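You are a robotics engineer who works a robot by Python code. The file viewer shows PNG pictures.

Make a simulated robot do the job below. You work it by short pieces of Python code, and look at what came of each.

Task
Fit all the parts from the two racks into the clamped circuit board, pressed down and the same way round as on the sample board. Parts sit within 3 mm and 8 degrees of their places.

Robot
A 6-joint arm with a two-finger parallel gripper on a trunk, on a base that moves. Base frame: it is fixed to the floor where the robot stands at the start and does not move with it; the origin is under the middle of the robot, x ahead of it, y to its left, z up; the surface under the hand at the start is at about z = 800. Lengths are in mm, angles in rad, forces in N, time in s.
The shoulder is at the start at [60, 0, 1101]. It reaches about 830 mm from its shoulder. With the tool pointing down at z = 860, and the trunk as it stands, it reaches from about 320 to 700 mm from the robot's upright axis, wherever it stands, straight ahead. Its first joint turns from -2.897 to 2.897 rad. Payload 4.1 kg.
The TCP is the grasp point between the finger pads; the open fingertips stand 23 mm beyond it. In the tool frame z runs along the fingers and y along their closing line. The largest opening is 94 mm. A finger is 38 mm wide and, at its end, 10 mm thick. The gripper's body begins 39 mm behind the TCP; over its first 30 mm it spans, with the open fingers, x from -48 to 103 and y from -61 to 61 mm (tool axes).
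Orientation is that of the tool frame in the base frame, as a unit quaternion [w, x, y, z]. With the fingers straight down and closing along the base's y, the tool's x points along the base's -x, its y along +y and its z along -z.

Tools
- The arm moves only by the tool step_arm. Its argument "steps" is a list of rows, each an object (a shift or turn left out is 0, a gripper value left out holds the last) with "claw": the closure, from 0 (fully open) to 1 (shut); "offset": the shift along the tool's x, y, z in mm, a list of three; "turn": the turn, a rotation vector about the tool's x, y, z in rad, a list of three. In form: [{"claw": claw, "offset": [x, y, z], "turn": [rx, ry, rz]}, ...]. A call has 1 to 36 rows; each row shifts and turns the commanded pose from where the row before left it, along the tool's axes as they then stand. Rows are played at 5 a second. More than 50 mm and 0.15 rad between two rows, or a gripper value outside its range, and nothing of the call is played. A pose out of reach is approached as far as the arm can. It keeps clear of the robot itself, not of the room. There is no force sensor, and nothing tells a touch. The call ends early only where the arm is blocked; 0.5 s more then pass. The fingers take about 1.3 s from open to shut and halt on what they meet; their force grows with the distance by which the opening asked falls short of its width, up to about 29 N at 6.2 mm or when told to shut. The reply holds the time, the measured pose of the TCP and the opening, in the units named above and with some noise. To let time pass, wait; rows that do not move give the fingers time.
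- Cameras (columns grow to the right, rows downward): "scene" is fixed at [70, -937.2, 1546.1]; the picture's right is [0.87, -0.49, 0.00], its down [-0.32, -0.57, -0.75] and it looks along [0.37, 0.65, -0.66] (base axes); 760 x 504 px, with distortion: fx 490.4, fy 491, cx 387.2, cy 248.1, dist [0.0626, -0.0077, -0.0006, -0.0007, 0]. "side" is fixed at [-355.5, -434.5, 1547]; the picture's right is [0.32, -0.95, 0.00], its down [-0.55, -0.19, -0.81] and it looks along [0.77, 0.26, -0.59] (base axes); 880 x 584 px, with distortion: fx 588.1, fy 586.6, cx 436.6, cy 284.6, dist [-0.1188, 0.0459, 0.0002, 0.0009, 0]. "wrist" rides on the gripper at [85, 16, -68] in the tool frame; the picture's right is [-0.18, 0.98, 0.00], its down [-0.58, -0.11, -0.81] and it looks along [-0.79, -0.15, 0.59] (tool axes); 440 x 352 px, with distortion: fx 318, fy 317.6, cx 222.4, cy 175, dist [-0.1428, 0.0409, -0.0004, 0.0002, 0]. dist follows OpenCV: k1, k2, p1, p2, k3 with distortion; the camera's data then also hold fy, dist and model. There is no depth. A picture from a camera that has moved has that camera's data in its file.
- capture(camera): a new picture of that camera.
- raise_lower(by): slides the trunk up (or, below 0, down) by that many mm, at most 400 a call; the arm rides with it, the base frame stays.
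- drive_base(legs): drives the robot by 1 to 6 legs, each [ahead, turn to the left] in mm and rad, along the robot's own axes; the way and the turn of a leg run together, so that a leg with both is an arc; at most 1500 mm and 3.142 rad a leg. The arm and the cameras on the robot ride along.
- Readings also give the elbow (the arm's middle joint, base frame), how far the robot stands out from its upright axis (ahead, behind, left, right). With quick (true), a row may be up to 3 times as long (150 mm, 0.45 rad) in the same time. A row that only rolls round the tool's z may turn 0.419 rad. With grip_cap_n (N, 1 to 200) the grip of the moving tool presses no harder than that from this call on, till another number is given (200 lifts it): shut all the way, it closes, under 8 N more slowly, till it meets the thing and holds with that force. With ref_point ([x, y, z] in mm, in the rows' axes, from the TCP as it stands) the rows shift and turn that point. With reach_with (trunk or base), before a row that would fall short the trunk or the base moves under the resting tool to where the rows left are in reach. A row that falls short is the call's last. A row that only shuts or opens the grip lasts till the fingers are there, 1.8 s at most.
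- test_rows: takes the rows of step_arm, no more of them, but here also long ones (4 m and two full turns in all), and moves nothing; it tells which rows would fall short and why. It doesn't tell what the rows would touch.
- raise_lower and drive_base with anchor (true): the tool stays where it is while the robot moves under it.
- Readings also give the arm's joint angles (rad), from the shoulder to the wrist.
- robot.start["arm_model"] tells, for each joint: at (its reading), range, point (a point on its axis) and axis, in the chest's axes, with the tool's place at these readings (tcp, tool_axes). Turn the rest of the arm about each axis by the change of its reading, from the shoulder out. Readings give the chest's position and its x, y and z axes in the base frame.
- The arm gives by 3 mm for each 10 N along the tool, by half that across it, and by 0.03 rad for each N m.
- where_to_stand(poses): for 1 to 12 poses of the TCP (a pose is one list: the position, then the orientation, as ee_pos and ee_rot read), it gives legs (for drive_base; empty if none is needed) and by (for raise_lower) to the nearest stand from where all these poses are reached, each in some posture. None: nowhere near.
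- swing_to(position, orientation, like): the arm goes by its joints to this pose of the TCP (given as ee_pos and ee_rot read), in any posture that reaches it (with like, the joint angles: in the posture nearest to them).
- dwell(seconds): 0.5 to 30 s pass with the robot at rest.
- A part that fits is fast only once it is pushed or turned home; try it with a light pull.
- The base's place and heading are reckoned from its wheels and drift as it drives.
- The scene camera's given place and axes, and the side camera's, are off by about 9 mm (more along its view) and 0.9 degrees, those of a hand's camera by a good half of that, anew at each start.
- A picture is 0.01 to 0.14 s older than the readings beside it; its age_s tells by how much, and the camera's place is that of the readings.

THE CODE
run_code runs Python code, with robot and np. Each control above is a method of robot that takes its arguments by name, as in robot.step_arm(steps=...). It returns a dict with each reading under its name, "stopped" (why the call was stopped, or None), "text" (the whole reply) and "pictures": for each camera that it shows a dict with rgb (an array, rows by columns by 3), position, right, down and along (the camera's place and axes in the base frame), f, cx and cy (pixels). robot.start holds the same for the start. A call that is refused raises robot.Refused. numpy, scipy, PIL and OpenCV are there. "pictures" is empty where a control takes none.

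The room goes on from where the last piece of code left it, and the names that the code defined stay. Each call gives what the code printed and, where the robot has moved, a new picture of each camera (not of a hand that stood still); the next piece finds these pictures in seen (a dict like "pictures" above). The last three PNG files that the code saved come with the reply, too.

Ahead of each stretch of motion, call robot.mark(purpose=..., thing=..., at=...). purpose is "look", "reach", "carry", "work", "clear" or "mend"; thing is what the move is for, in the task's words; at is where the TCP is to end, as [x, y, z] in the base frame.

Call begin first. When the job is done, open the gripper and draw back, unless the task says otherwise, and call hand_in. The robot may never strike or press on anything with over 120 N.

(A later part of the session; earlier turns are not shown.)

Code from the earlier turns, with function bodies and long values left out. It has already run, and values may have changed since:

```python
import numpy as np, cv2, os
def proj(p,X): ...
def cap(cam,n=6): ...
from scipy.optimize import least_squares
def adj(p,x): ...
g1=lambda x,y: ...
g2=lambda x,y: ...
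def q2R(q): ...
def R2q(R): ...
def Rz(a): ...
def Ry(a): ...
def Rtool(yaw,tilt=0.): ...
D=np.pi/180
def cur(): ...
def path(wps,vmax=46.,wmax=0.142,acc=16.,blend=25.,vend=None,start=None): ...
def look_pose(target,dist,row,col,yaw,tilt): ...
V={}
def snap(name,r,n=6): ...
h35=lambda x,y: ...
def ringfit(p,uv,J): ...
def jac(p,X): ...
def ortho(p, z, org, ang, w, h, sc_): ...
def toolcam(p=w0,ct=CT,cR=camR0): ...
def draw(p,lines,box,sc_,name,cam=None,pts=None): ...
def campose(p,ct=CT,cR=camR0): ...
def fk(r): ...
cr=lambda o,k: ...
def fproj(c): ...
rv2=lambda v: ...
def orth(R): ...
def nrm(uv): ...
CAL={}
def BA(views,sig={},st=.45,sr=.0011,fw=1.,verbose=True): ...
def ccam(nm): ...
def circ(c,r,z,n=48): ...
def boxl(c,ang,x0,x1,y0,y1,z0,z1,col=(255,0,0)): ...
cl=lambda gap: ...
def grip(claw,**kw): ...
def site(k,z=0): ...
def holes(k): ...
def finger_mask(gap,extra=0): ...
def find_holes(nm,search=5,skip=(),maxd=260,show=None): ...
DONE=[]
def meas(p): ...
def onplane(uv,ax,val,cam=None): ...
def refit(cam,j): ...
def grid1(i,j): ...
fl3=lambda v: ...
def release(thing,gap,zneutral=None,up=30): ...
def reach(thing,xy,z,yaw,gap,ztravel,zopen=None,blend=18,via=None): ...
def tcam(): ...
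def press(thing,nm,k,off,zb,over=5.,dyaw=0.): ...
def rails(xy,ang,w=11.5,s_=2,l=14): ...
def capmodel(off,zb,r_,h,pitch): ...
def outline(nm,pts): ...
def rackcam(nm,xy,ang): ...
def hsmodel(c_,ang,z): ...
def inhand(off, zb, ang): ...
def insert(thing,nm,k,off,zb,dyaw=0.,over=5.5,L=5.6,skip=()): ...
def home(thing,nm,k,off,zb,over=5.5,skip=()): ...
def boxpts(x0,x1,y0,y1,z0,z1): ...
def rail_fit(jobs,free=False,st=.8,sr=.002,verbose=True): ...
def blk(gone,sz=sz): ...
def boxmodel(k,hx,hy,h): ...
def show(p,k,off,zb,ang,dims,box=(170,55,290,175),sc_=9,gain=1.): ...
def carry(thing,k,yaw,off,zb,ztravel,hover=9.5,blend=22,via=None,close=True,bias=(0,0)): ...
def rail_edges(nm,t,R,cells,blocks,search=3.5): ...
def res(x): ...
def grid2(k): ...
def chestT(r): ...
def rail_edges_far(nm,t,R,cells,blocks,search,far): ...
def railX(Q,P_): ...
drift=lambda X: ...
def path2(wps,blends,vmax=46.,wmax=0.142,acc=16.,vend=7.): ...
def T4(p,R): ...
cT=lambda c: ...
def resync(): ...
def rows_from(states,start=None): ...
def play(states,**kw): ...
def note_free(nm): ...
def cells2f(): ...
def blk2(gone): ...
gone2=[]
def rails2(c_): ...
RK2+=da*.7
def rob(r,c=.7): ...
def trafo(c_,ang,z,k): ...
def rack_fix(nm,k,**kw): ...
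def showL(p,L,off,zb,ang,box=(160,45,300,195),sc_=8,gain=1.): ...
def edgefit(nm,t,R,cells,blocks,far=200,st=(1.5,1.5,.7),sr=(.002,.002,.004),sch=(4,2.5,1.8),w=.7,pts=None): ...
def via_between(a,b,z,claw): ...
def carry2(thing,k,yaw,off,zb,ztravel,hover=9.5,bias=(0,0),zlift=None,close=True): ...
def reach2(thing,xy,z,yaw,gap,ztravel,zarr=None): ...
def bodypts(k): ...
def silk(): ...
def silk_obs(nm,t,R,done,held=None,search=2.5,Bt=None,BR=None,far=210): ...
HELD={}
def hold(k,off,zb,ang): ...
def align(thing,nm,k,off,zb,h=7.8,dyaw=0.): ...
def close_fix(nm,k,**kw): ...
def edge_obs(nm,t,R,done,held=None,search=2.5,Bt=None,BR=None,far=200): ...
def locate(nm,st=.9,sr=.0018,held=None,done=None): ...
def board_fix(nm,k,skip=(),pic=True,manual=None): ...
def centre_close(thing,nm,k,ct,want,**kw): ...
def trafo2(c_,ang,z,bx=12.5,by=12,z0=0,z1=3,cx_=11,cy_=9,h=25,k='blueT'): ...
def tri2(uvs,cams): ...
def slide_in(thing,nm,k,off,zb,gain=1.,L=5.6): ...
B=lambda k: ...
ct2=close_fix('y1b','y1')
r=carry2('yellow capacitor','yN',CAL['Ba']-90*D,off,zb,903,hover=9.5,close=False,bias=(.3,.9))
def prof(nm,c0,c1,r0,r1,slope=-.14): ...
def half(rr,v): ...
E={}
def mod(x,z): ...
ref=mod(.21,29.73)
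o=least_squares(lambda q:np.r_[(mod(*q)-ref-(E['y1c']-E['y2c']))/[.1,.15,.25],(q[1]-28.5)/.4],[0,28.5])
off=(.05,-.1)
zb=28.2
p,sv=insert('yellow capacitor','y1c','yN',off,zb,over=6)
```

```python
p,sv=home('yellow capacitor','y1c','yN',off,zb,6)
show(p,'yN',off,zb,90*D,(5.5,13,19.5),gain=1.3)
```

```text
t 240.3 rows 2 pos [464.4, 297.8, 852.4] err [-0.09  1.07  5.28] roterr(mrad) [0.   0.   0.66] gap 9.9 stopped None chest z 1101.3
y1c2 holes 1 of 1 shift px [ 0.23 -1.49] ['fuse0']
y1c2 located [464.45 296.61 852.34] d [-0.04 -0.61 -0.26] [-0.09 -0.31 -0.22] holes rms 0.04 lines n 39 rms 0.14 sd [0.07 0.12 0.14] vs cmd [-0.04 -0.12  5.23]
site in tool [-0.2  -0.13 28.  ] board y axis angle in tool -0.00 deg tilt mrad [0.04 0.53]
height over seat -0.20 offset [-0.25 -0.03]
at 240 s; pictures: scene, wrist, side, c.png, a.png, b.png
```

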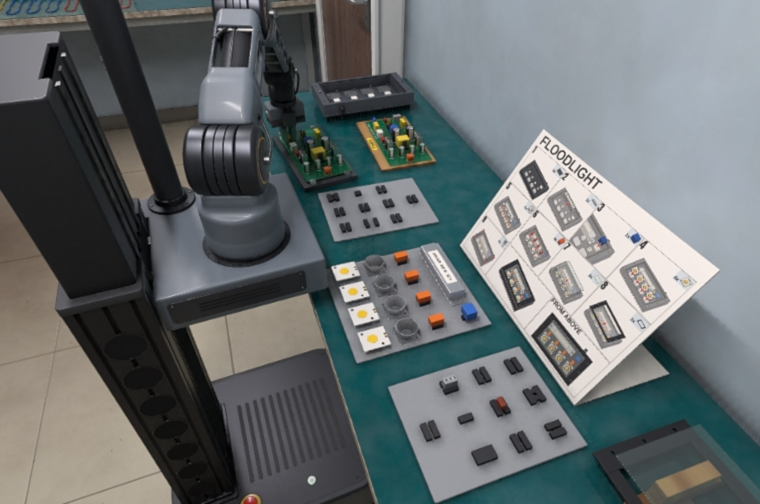

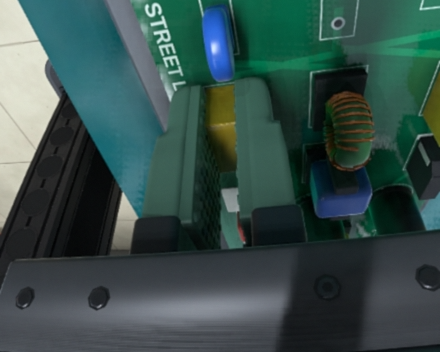

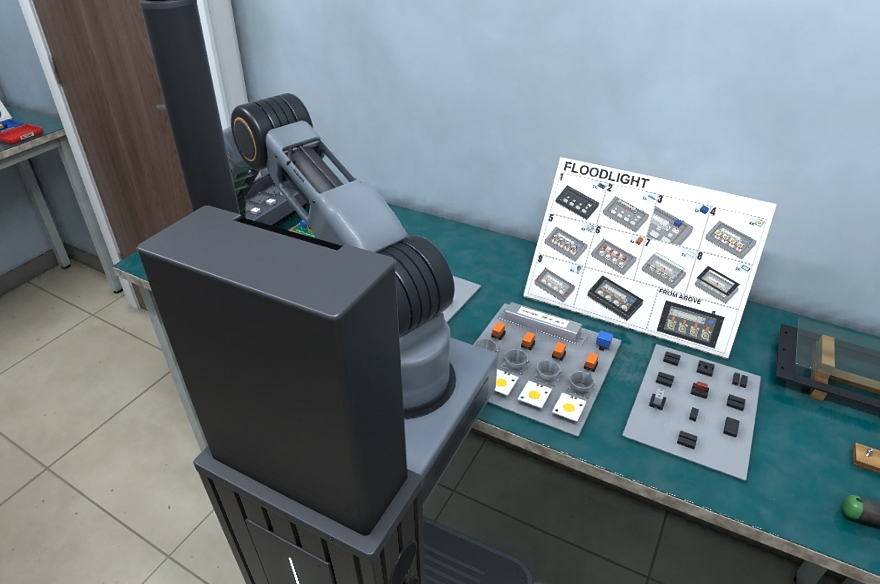

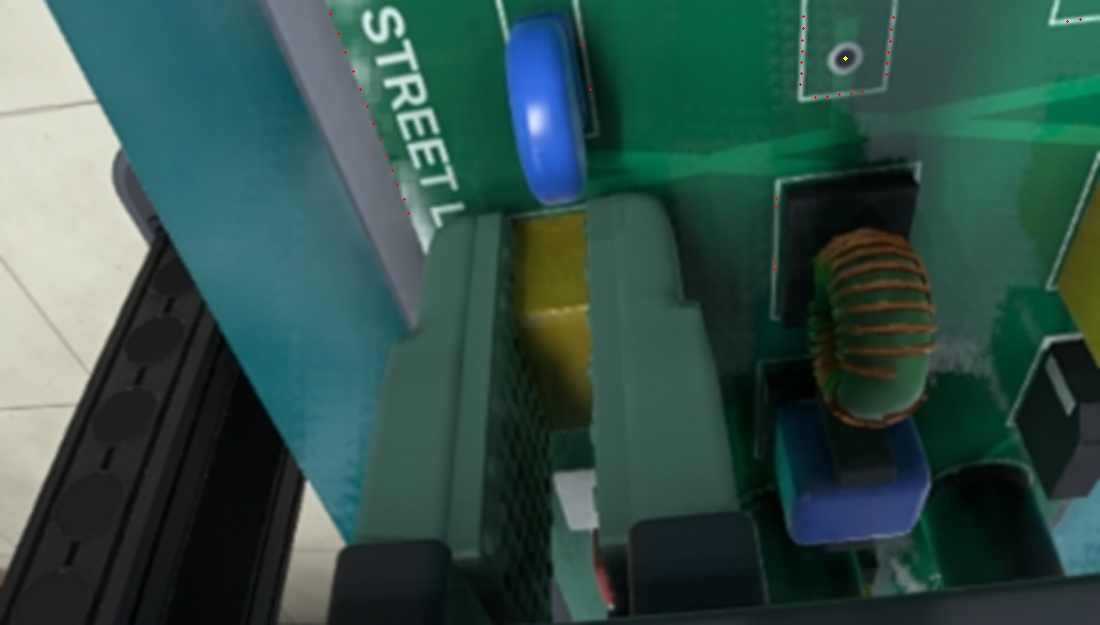

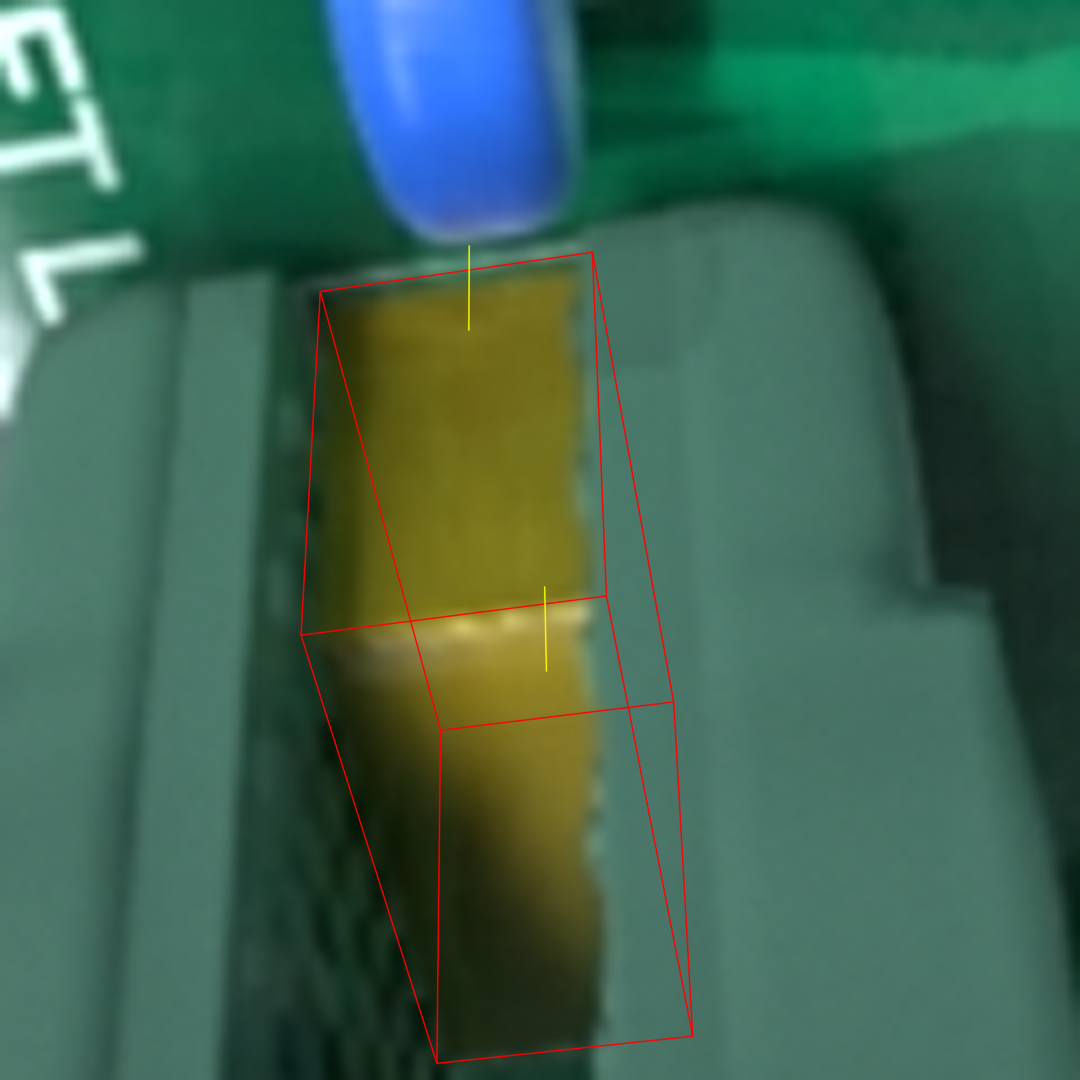

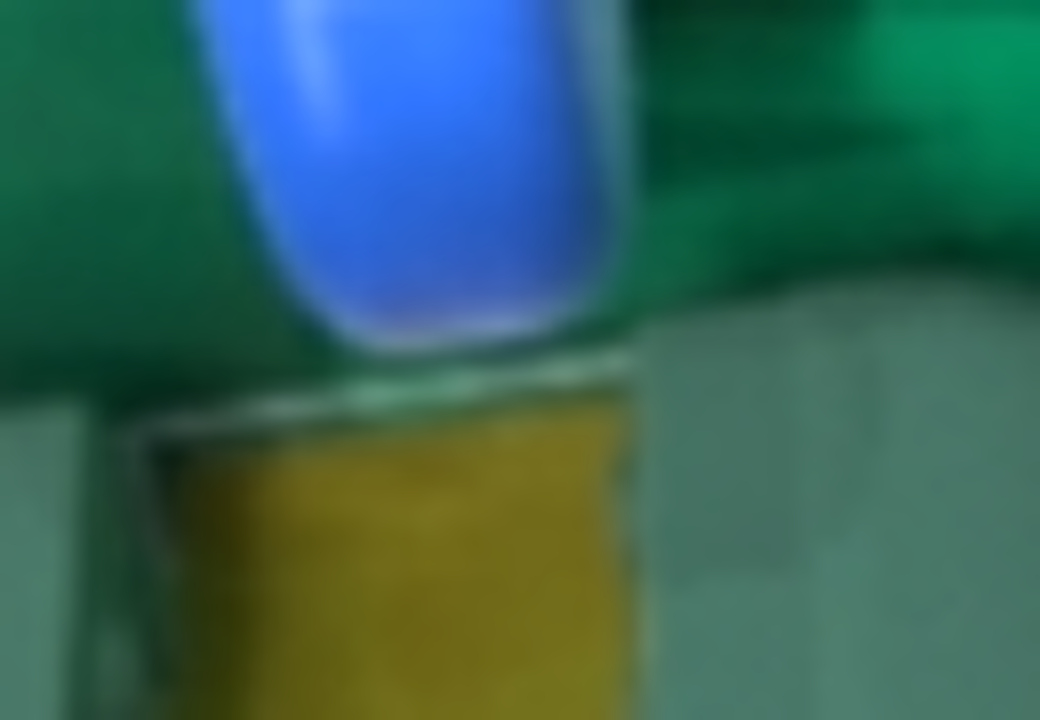

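```python
release('yellow capacitor',19,CAL['neutral']-.3);DONE.append('yN');gone2.append('y1');HELD.clear();resync()
r=reach2('grey terminal block',grid2('gray')+(Rz(RK2)@[0,-4.5,0])[:2]+[-1.8,1.1],843.2,RK2-90*D,37,902)
p=snap('gra',r,5);note_free('gra');ct=rack_fix('gra','gray')
show(p,'gray',ct[:2],ct[2],90*D,(12,6.5,17),box=(160,45,290,165),sc_=9)
```

```text
t 241.2 rows 2 pos [463.0, 295.2, 851.4] err [-1.49 -1.53 -1.42] roterr(mrad) [0.   0.   0.66] gap 18.8 stopped None chest z 1101.1
resync [-0.02 -0.09 -0.05] [-0.03 -0.13  0.25] shift now [-0.08 -0.11 -0.07] rms 1.0475592214473284
t 246.8 rows 26 pos [404.7, -572.6, 842.1] err [ 3.1  -0.17 -1.1 ] roterr(mrad) [-2.82  0.26 -0.12] gap 37.0 stopped None chest z 1101.1
gra n 142 d [ 0.55 -0.05 -0.66] [-0.19 -0.42 -3.5 ] sd [0.13 0.15 0.23 1.48 1.68 1.36] rms 0.19343670214285816 []
cell in tool [ 4.05 -1.53 29.05] rack y axis in tool -0.12 deg tilt [-2.37  1.07] vs cmd [ 3.35 -0.86 -1.07]
at 247 s; pictures: scene, wrist, side, c.png, a.png, b.png
```

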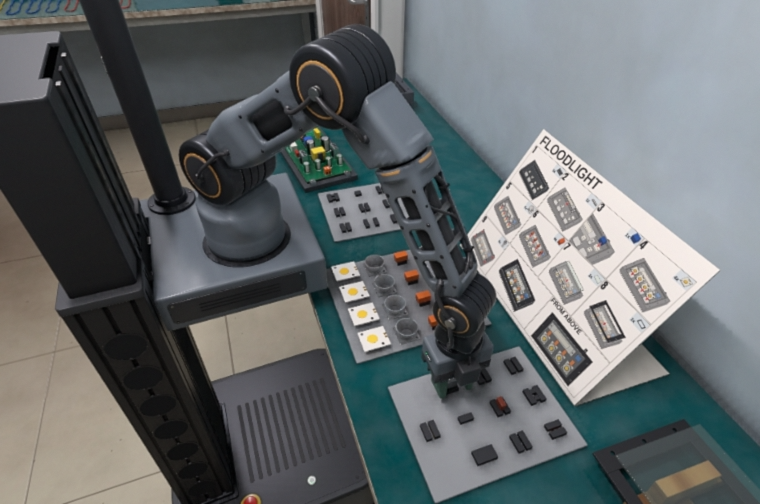

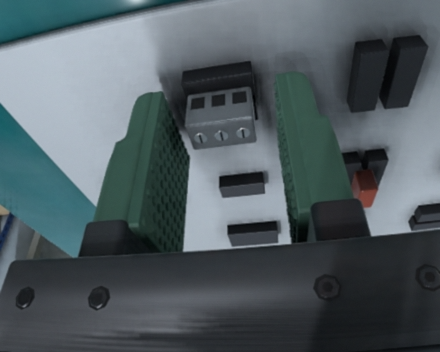

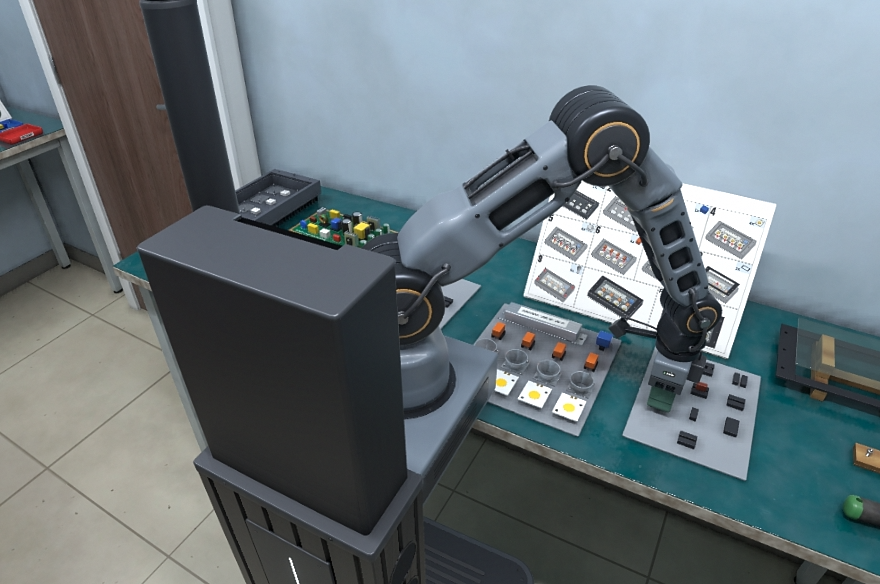

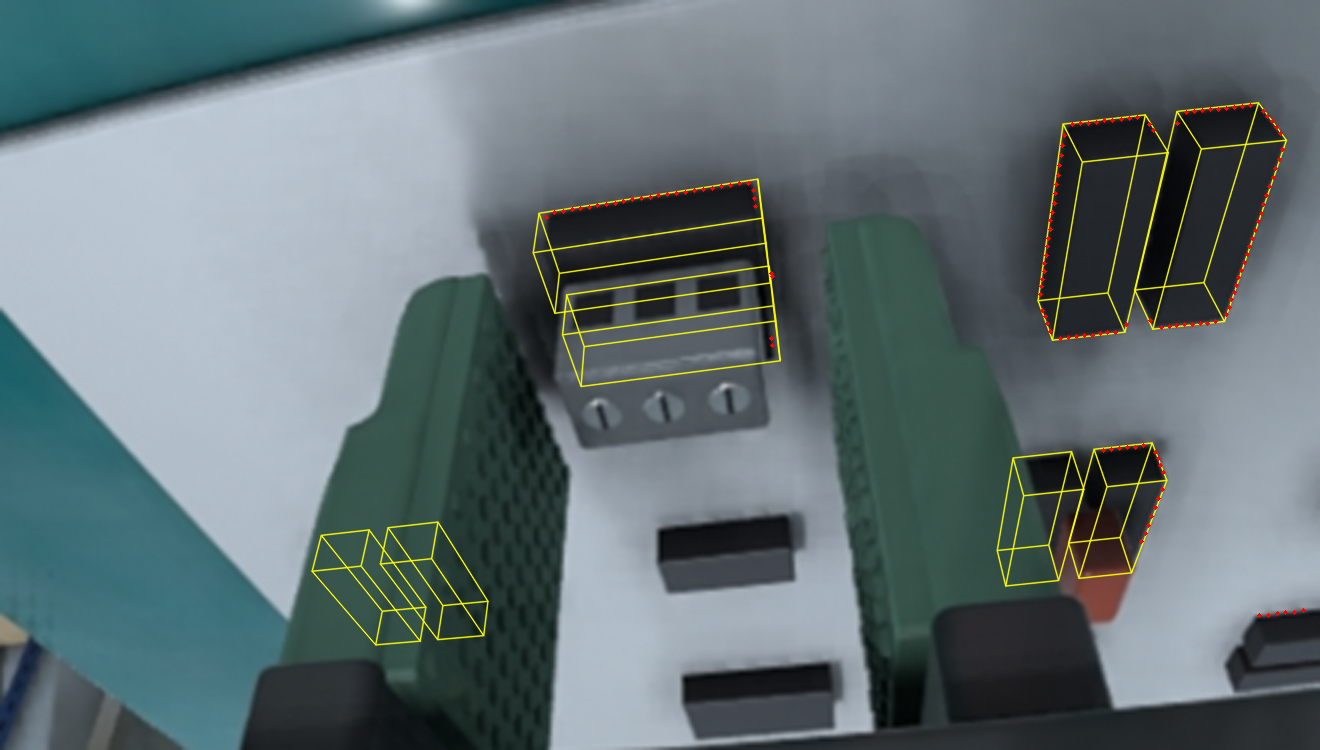

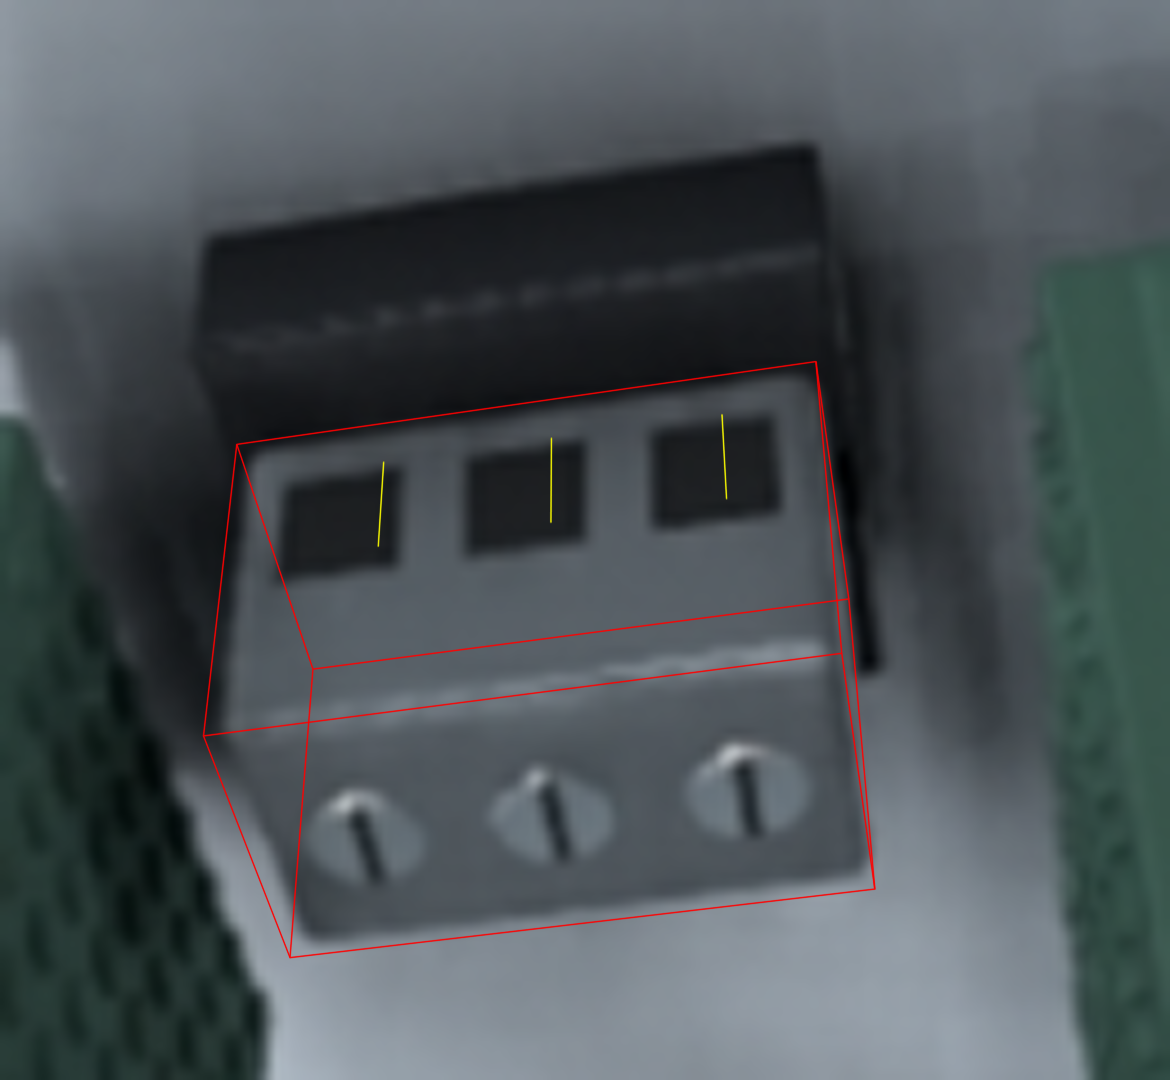

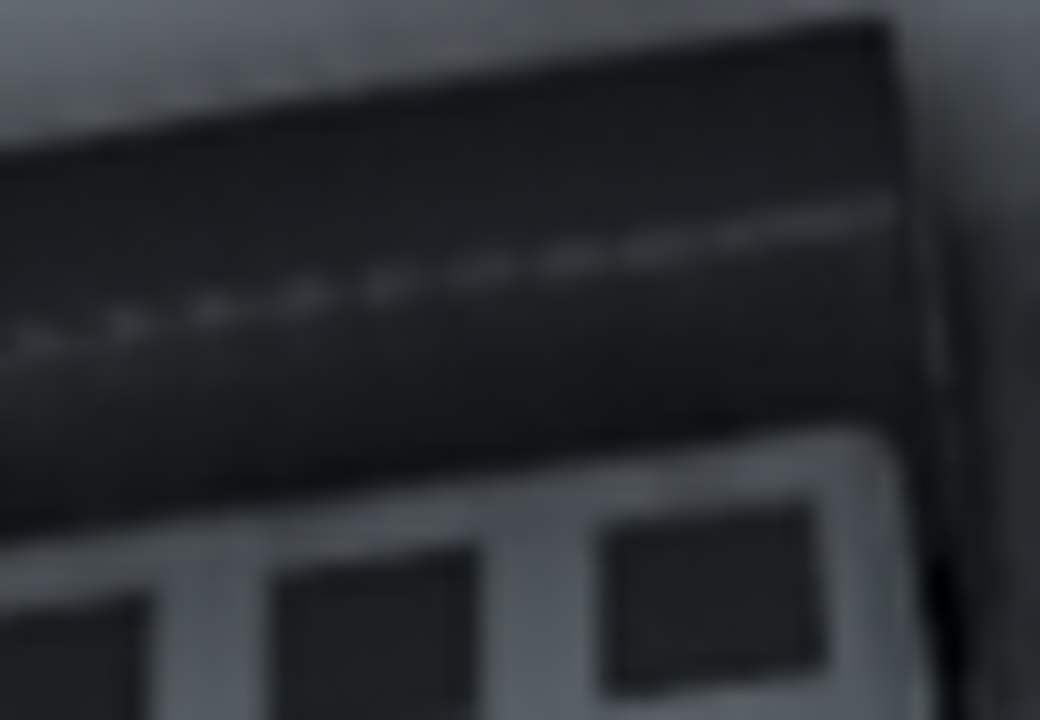

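```python
ct2=centre_close('grey terminal block','grb','gray',ct,(4.5,-.4,29.05))
off=(ct2[0]+.15,-.05);zb=ct2[2]-.3
show(V['grb'],'gray',off,zb,90*D,(11.7,6.5,16.3),box=(160,45,290,165),sc_=9,gain=1.5);print(off,zb)
```

```text
t 247.7 rows 2 pos [401.3, -573.3, 843.7] err [ 0.89 -0.63  0.5 ] roterr(mrad) [-2.82  0.26 -0.12] gap 22.4 stopped None chest z 1101.1
grb n 158 d [ 1.07  0.08 -0.17] [-0.3  -1.29 -3.09] sd [0.13 0.1  0.16 1.37 1.42 1.16] rms 0.09741839394000029 []
cell in tool [ 4.57 -0.15 30.39] rack y axis in tool -0.09 deg tilt [-2.15  1.62] vs cmd [ 3.08 -0.88  0.26]
(np.float64(4.718687833613426), -0.05) 30.085142460464482
at 248 s; pictures: scene, wrist, side, c.png, a.png, b.png
```

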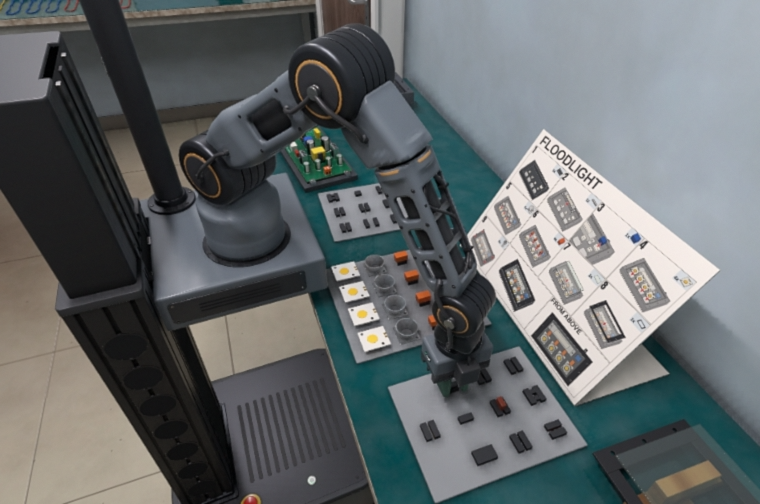

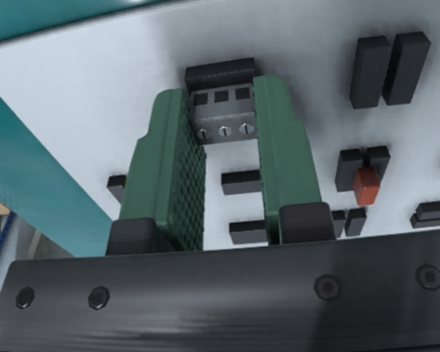

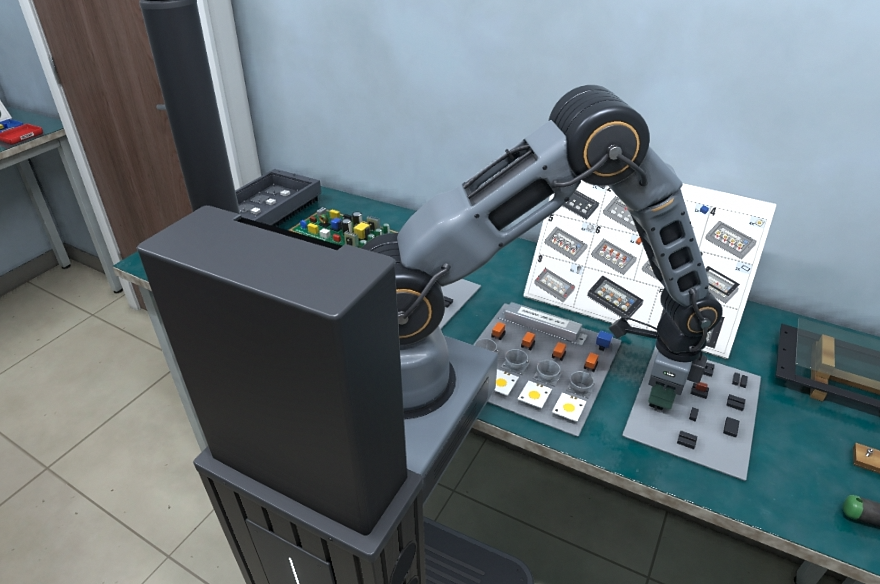

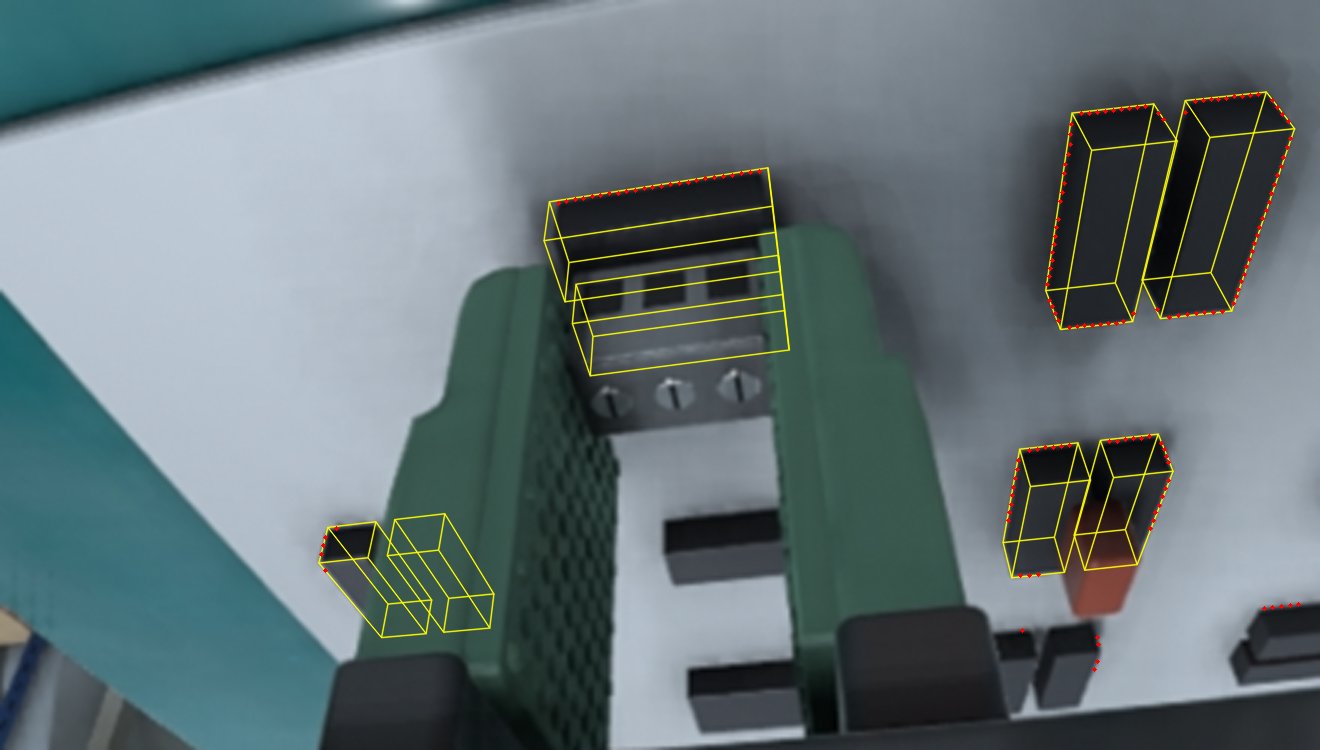

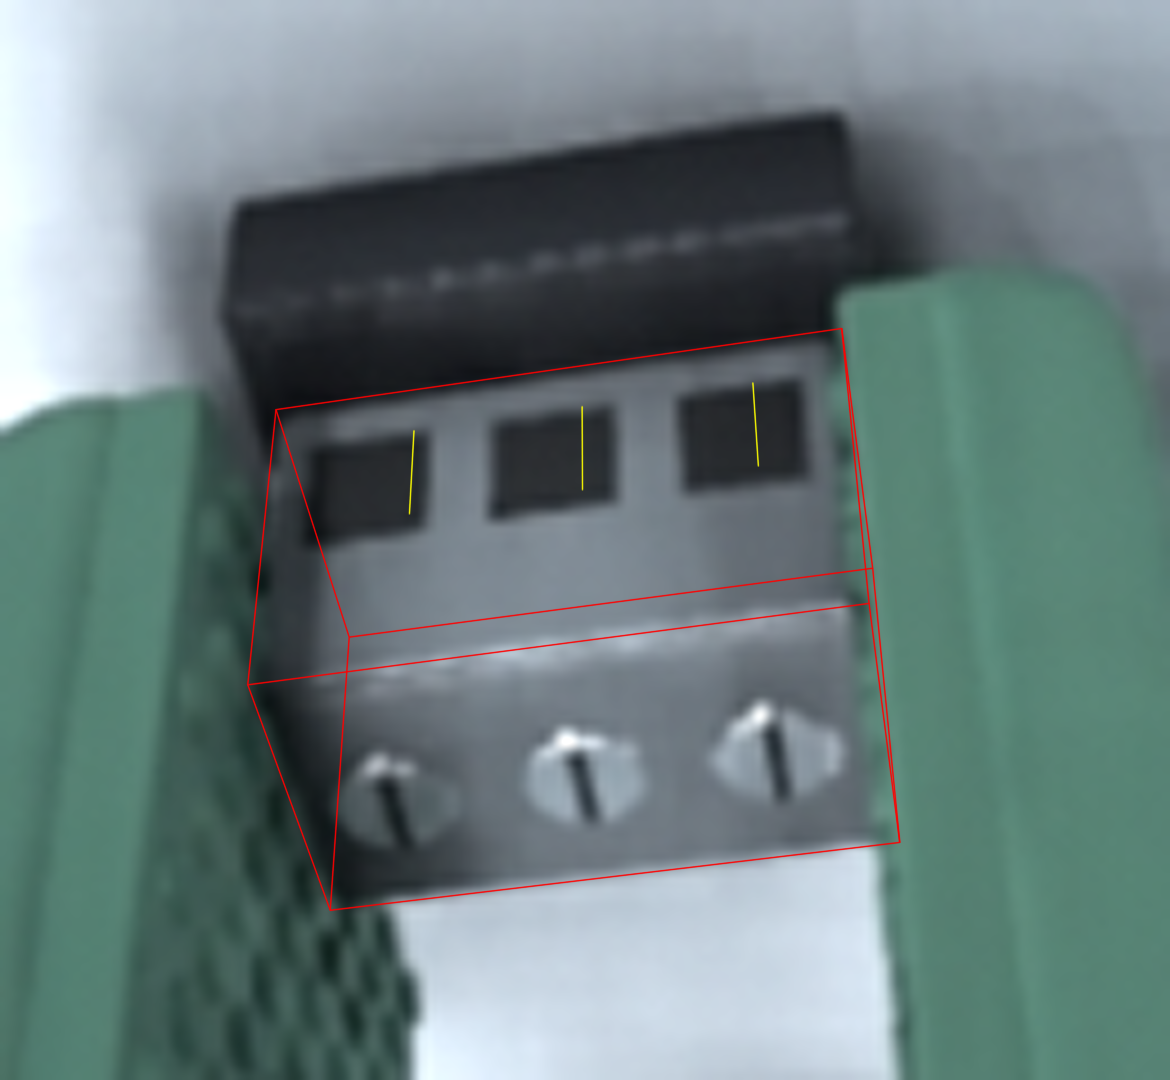

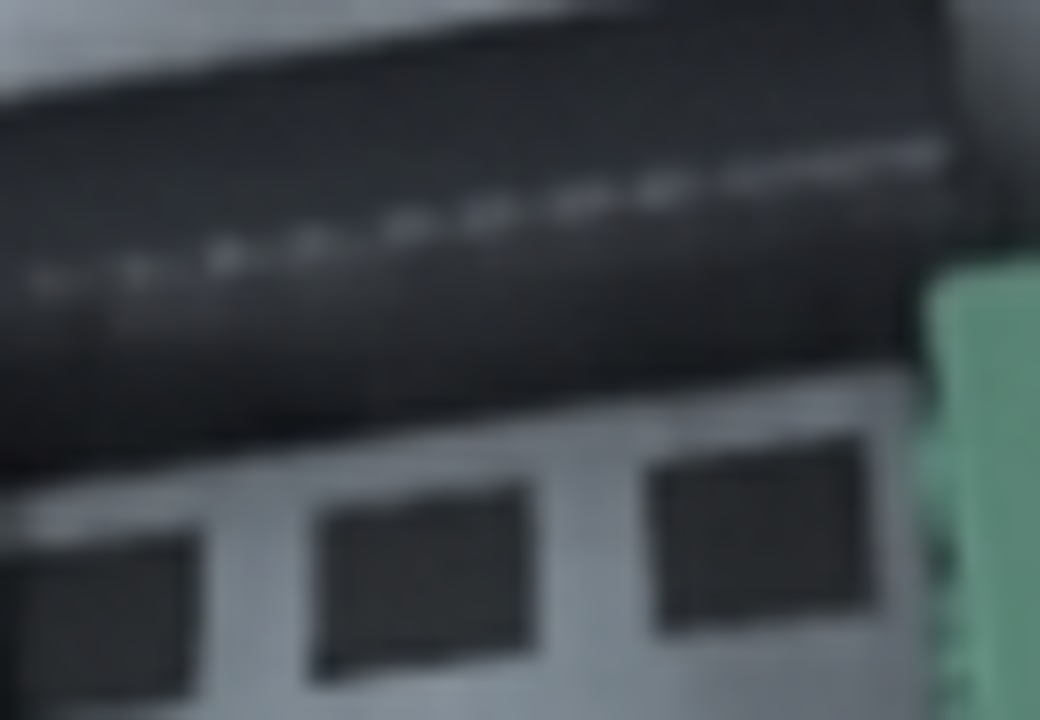

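```python
r=carry2('grey terminal block','gray',CAL['Ba']-90*D,off,zb,903,hover=13,close=False,bias=(.4,.7))
p=snap('grc',r,5);note_free('grc');hold('gray',off,zb,90*D)
sv=board_fix('grc','gray');print('offset',sv[:2]-off,'height',sv[2]-zb)
show(p,'gray',off,zb,90*D,(11.7,6.5,16.3),box=(160,45,290,165),sc_=9,gain=1.3)
```

```text
t 253.4 rows 26 pos [544.5, 326.5, 866.1] err [-0.57 -0.01 -1.31] roterr(mrad) [-1.36  1.47 -0.8 ] gap 22.4 stopped None chest z 1101.1
grc holes 4 of 4 shift px [-0.82  0.04] ['fuse1', 'gray0', 'gray1', 'gray2']
grc located [544.7  326.14 866.68] d [ 0.31 -0.    0.06] [-0.36 -0.94 -1.09] holes rms 0.04 lines n 51 rms 0.11 sd [0.06 0.11 0.12] vs cmd [-0.36 -0.37 -0.73]
site in tool [ 4.42 -0.01 42.35] board y axis angle in tool -0.04 deg tilt mrad [-0.49 -1.12]
offset [-0.3   0.04] height 12.264637470636522
at 253 s; pictures: scene, wrist, side, c.png, a.png, b.png
```

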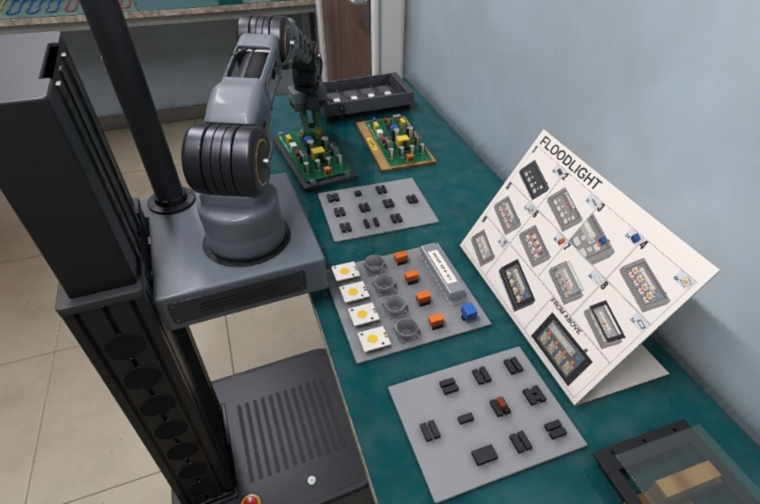

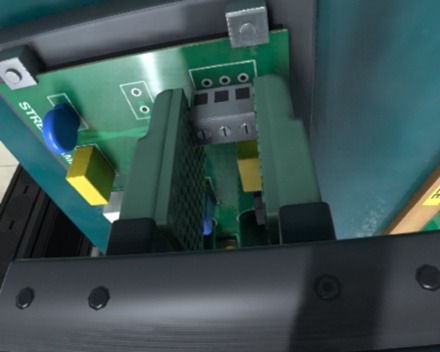

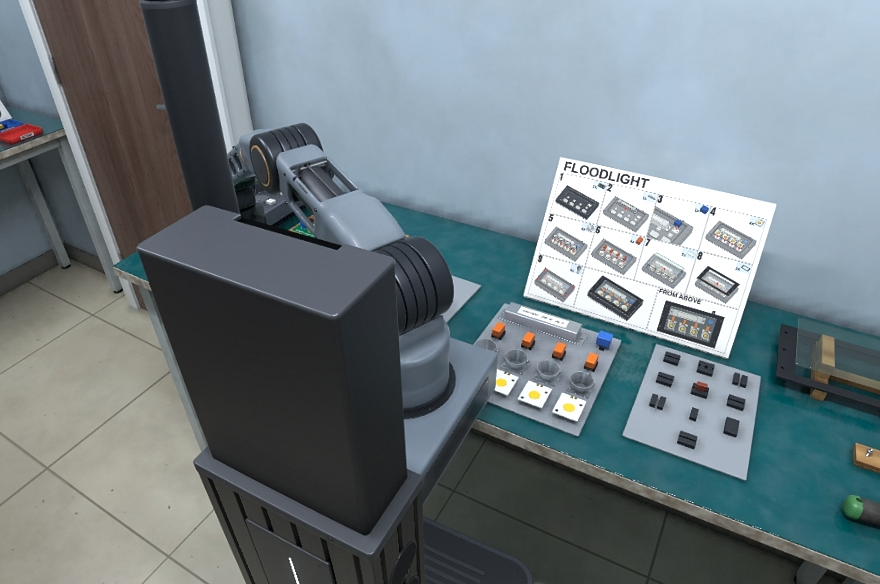

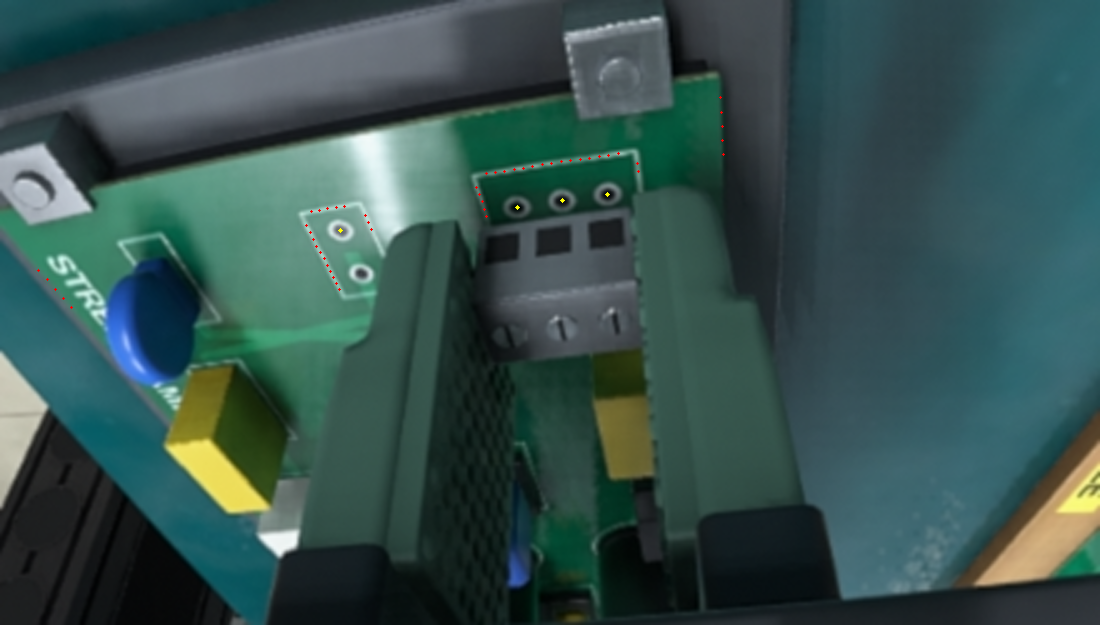

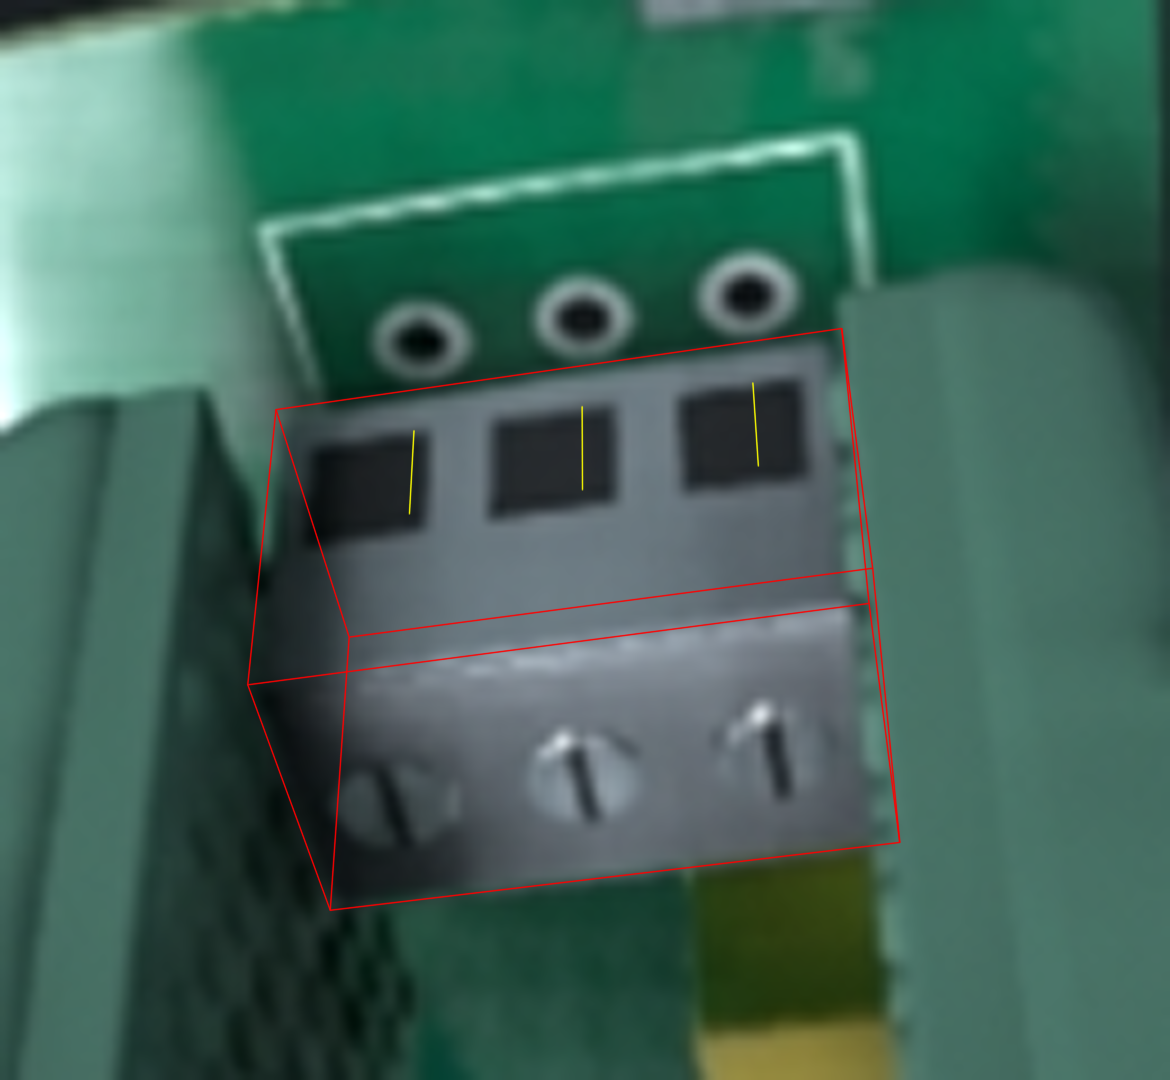

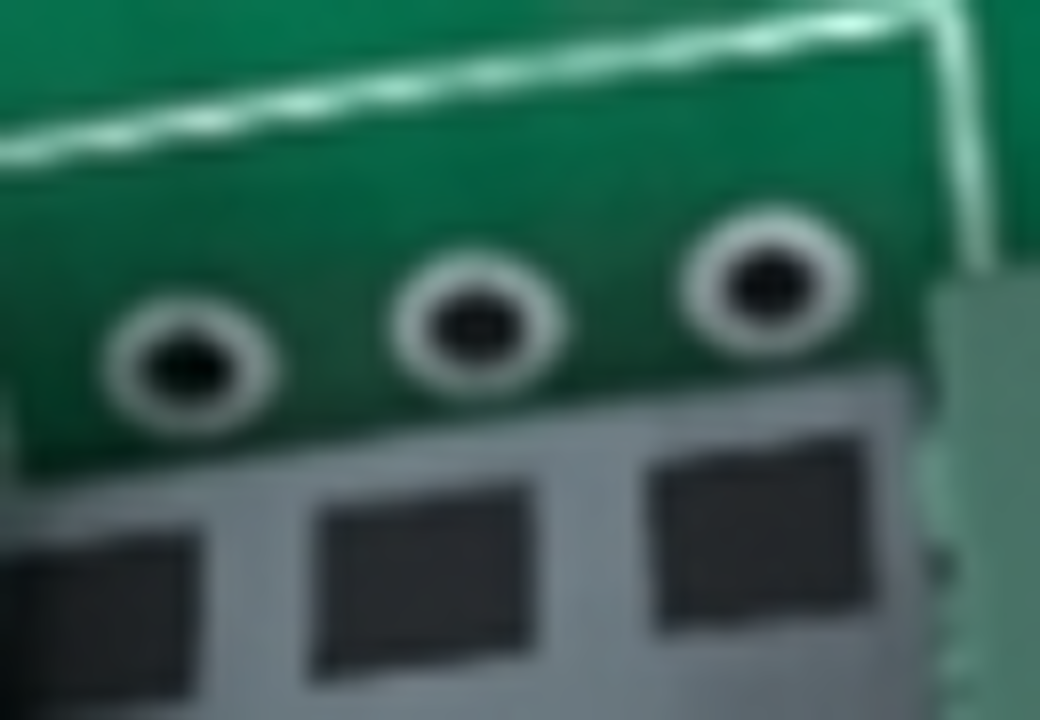

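```python
p,sv=insert('grey terminal block','grc','gray',off,zb,over=6)
show(p,'gray',off,zb,90*D,(11.7,6.5,16.3),box=(160,45,290,165),sc_=9,gain=1.3)
```

```text
correction [ -0.    -0.31 -12.26]
t 254.3 rows 3 pos [544.6, 326.2, 856.6] err [-0.46 -0.   -0.95] roterr(mrad) [-1.36  1.47 -0.8 ] gap 22.4 stopped None chest z 1101.1
grc1 holes 1 of 1 shift px [-1.05  0.67] ['fuse1']
grc1 located [545.23 325.79 856.96] d [ 0.42  0.02 -0.25] [-0.11 -0.15 -0.38] holes rms 0.03 lines n 39 rms 0.11 sd [0.13 0.17 0.23] vs cmd [ 0.16 -0.41 -0.59]
site in tool [ 4.71 -0.51 32.63] board y axis angle in tool -0.00 deg tilt mrad [-0.02 -2.9 ]
height over seat 2.55 offset [-0.01 -0.46]
t 255.0 rows 2 pos [543.4, 327.0, 854.2] err [-1.66  0.8   5.05] roterr(mrad) [ 0.   0.  -0.8] gap 22.4 stopped None chest z 1100.8
grc2 holes 1 of 1 shift px [-2.27 -0.74] ['fuse1']
grc2 located [544.85 325.94 854.76] d [ 0.7  -0.6  -0.02] [-0.16  0.21  0.06] holes rms 0.03 lines n 24 rms 0.11 sd [0.13 0.19 0.22] vs cmd [-0.21 -0.26  5.61]
site in tool [ 4.54 -0.19 30.44] board y axis angle in tool 0.03 deg tilt mrad [ 1.42 -0.96]
height over seat 0.35 offset [-0.18 -0.14]
at 255 s; pictures: scene, wrist, side, c.png, a.png, b.png
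```

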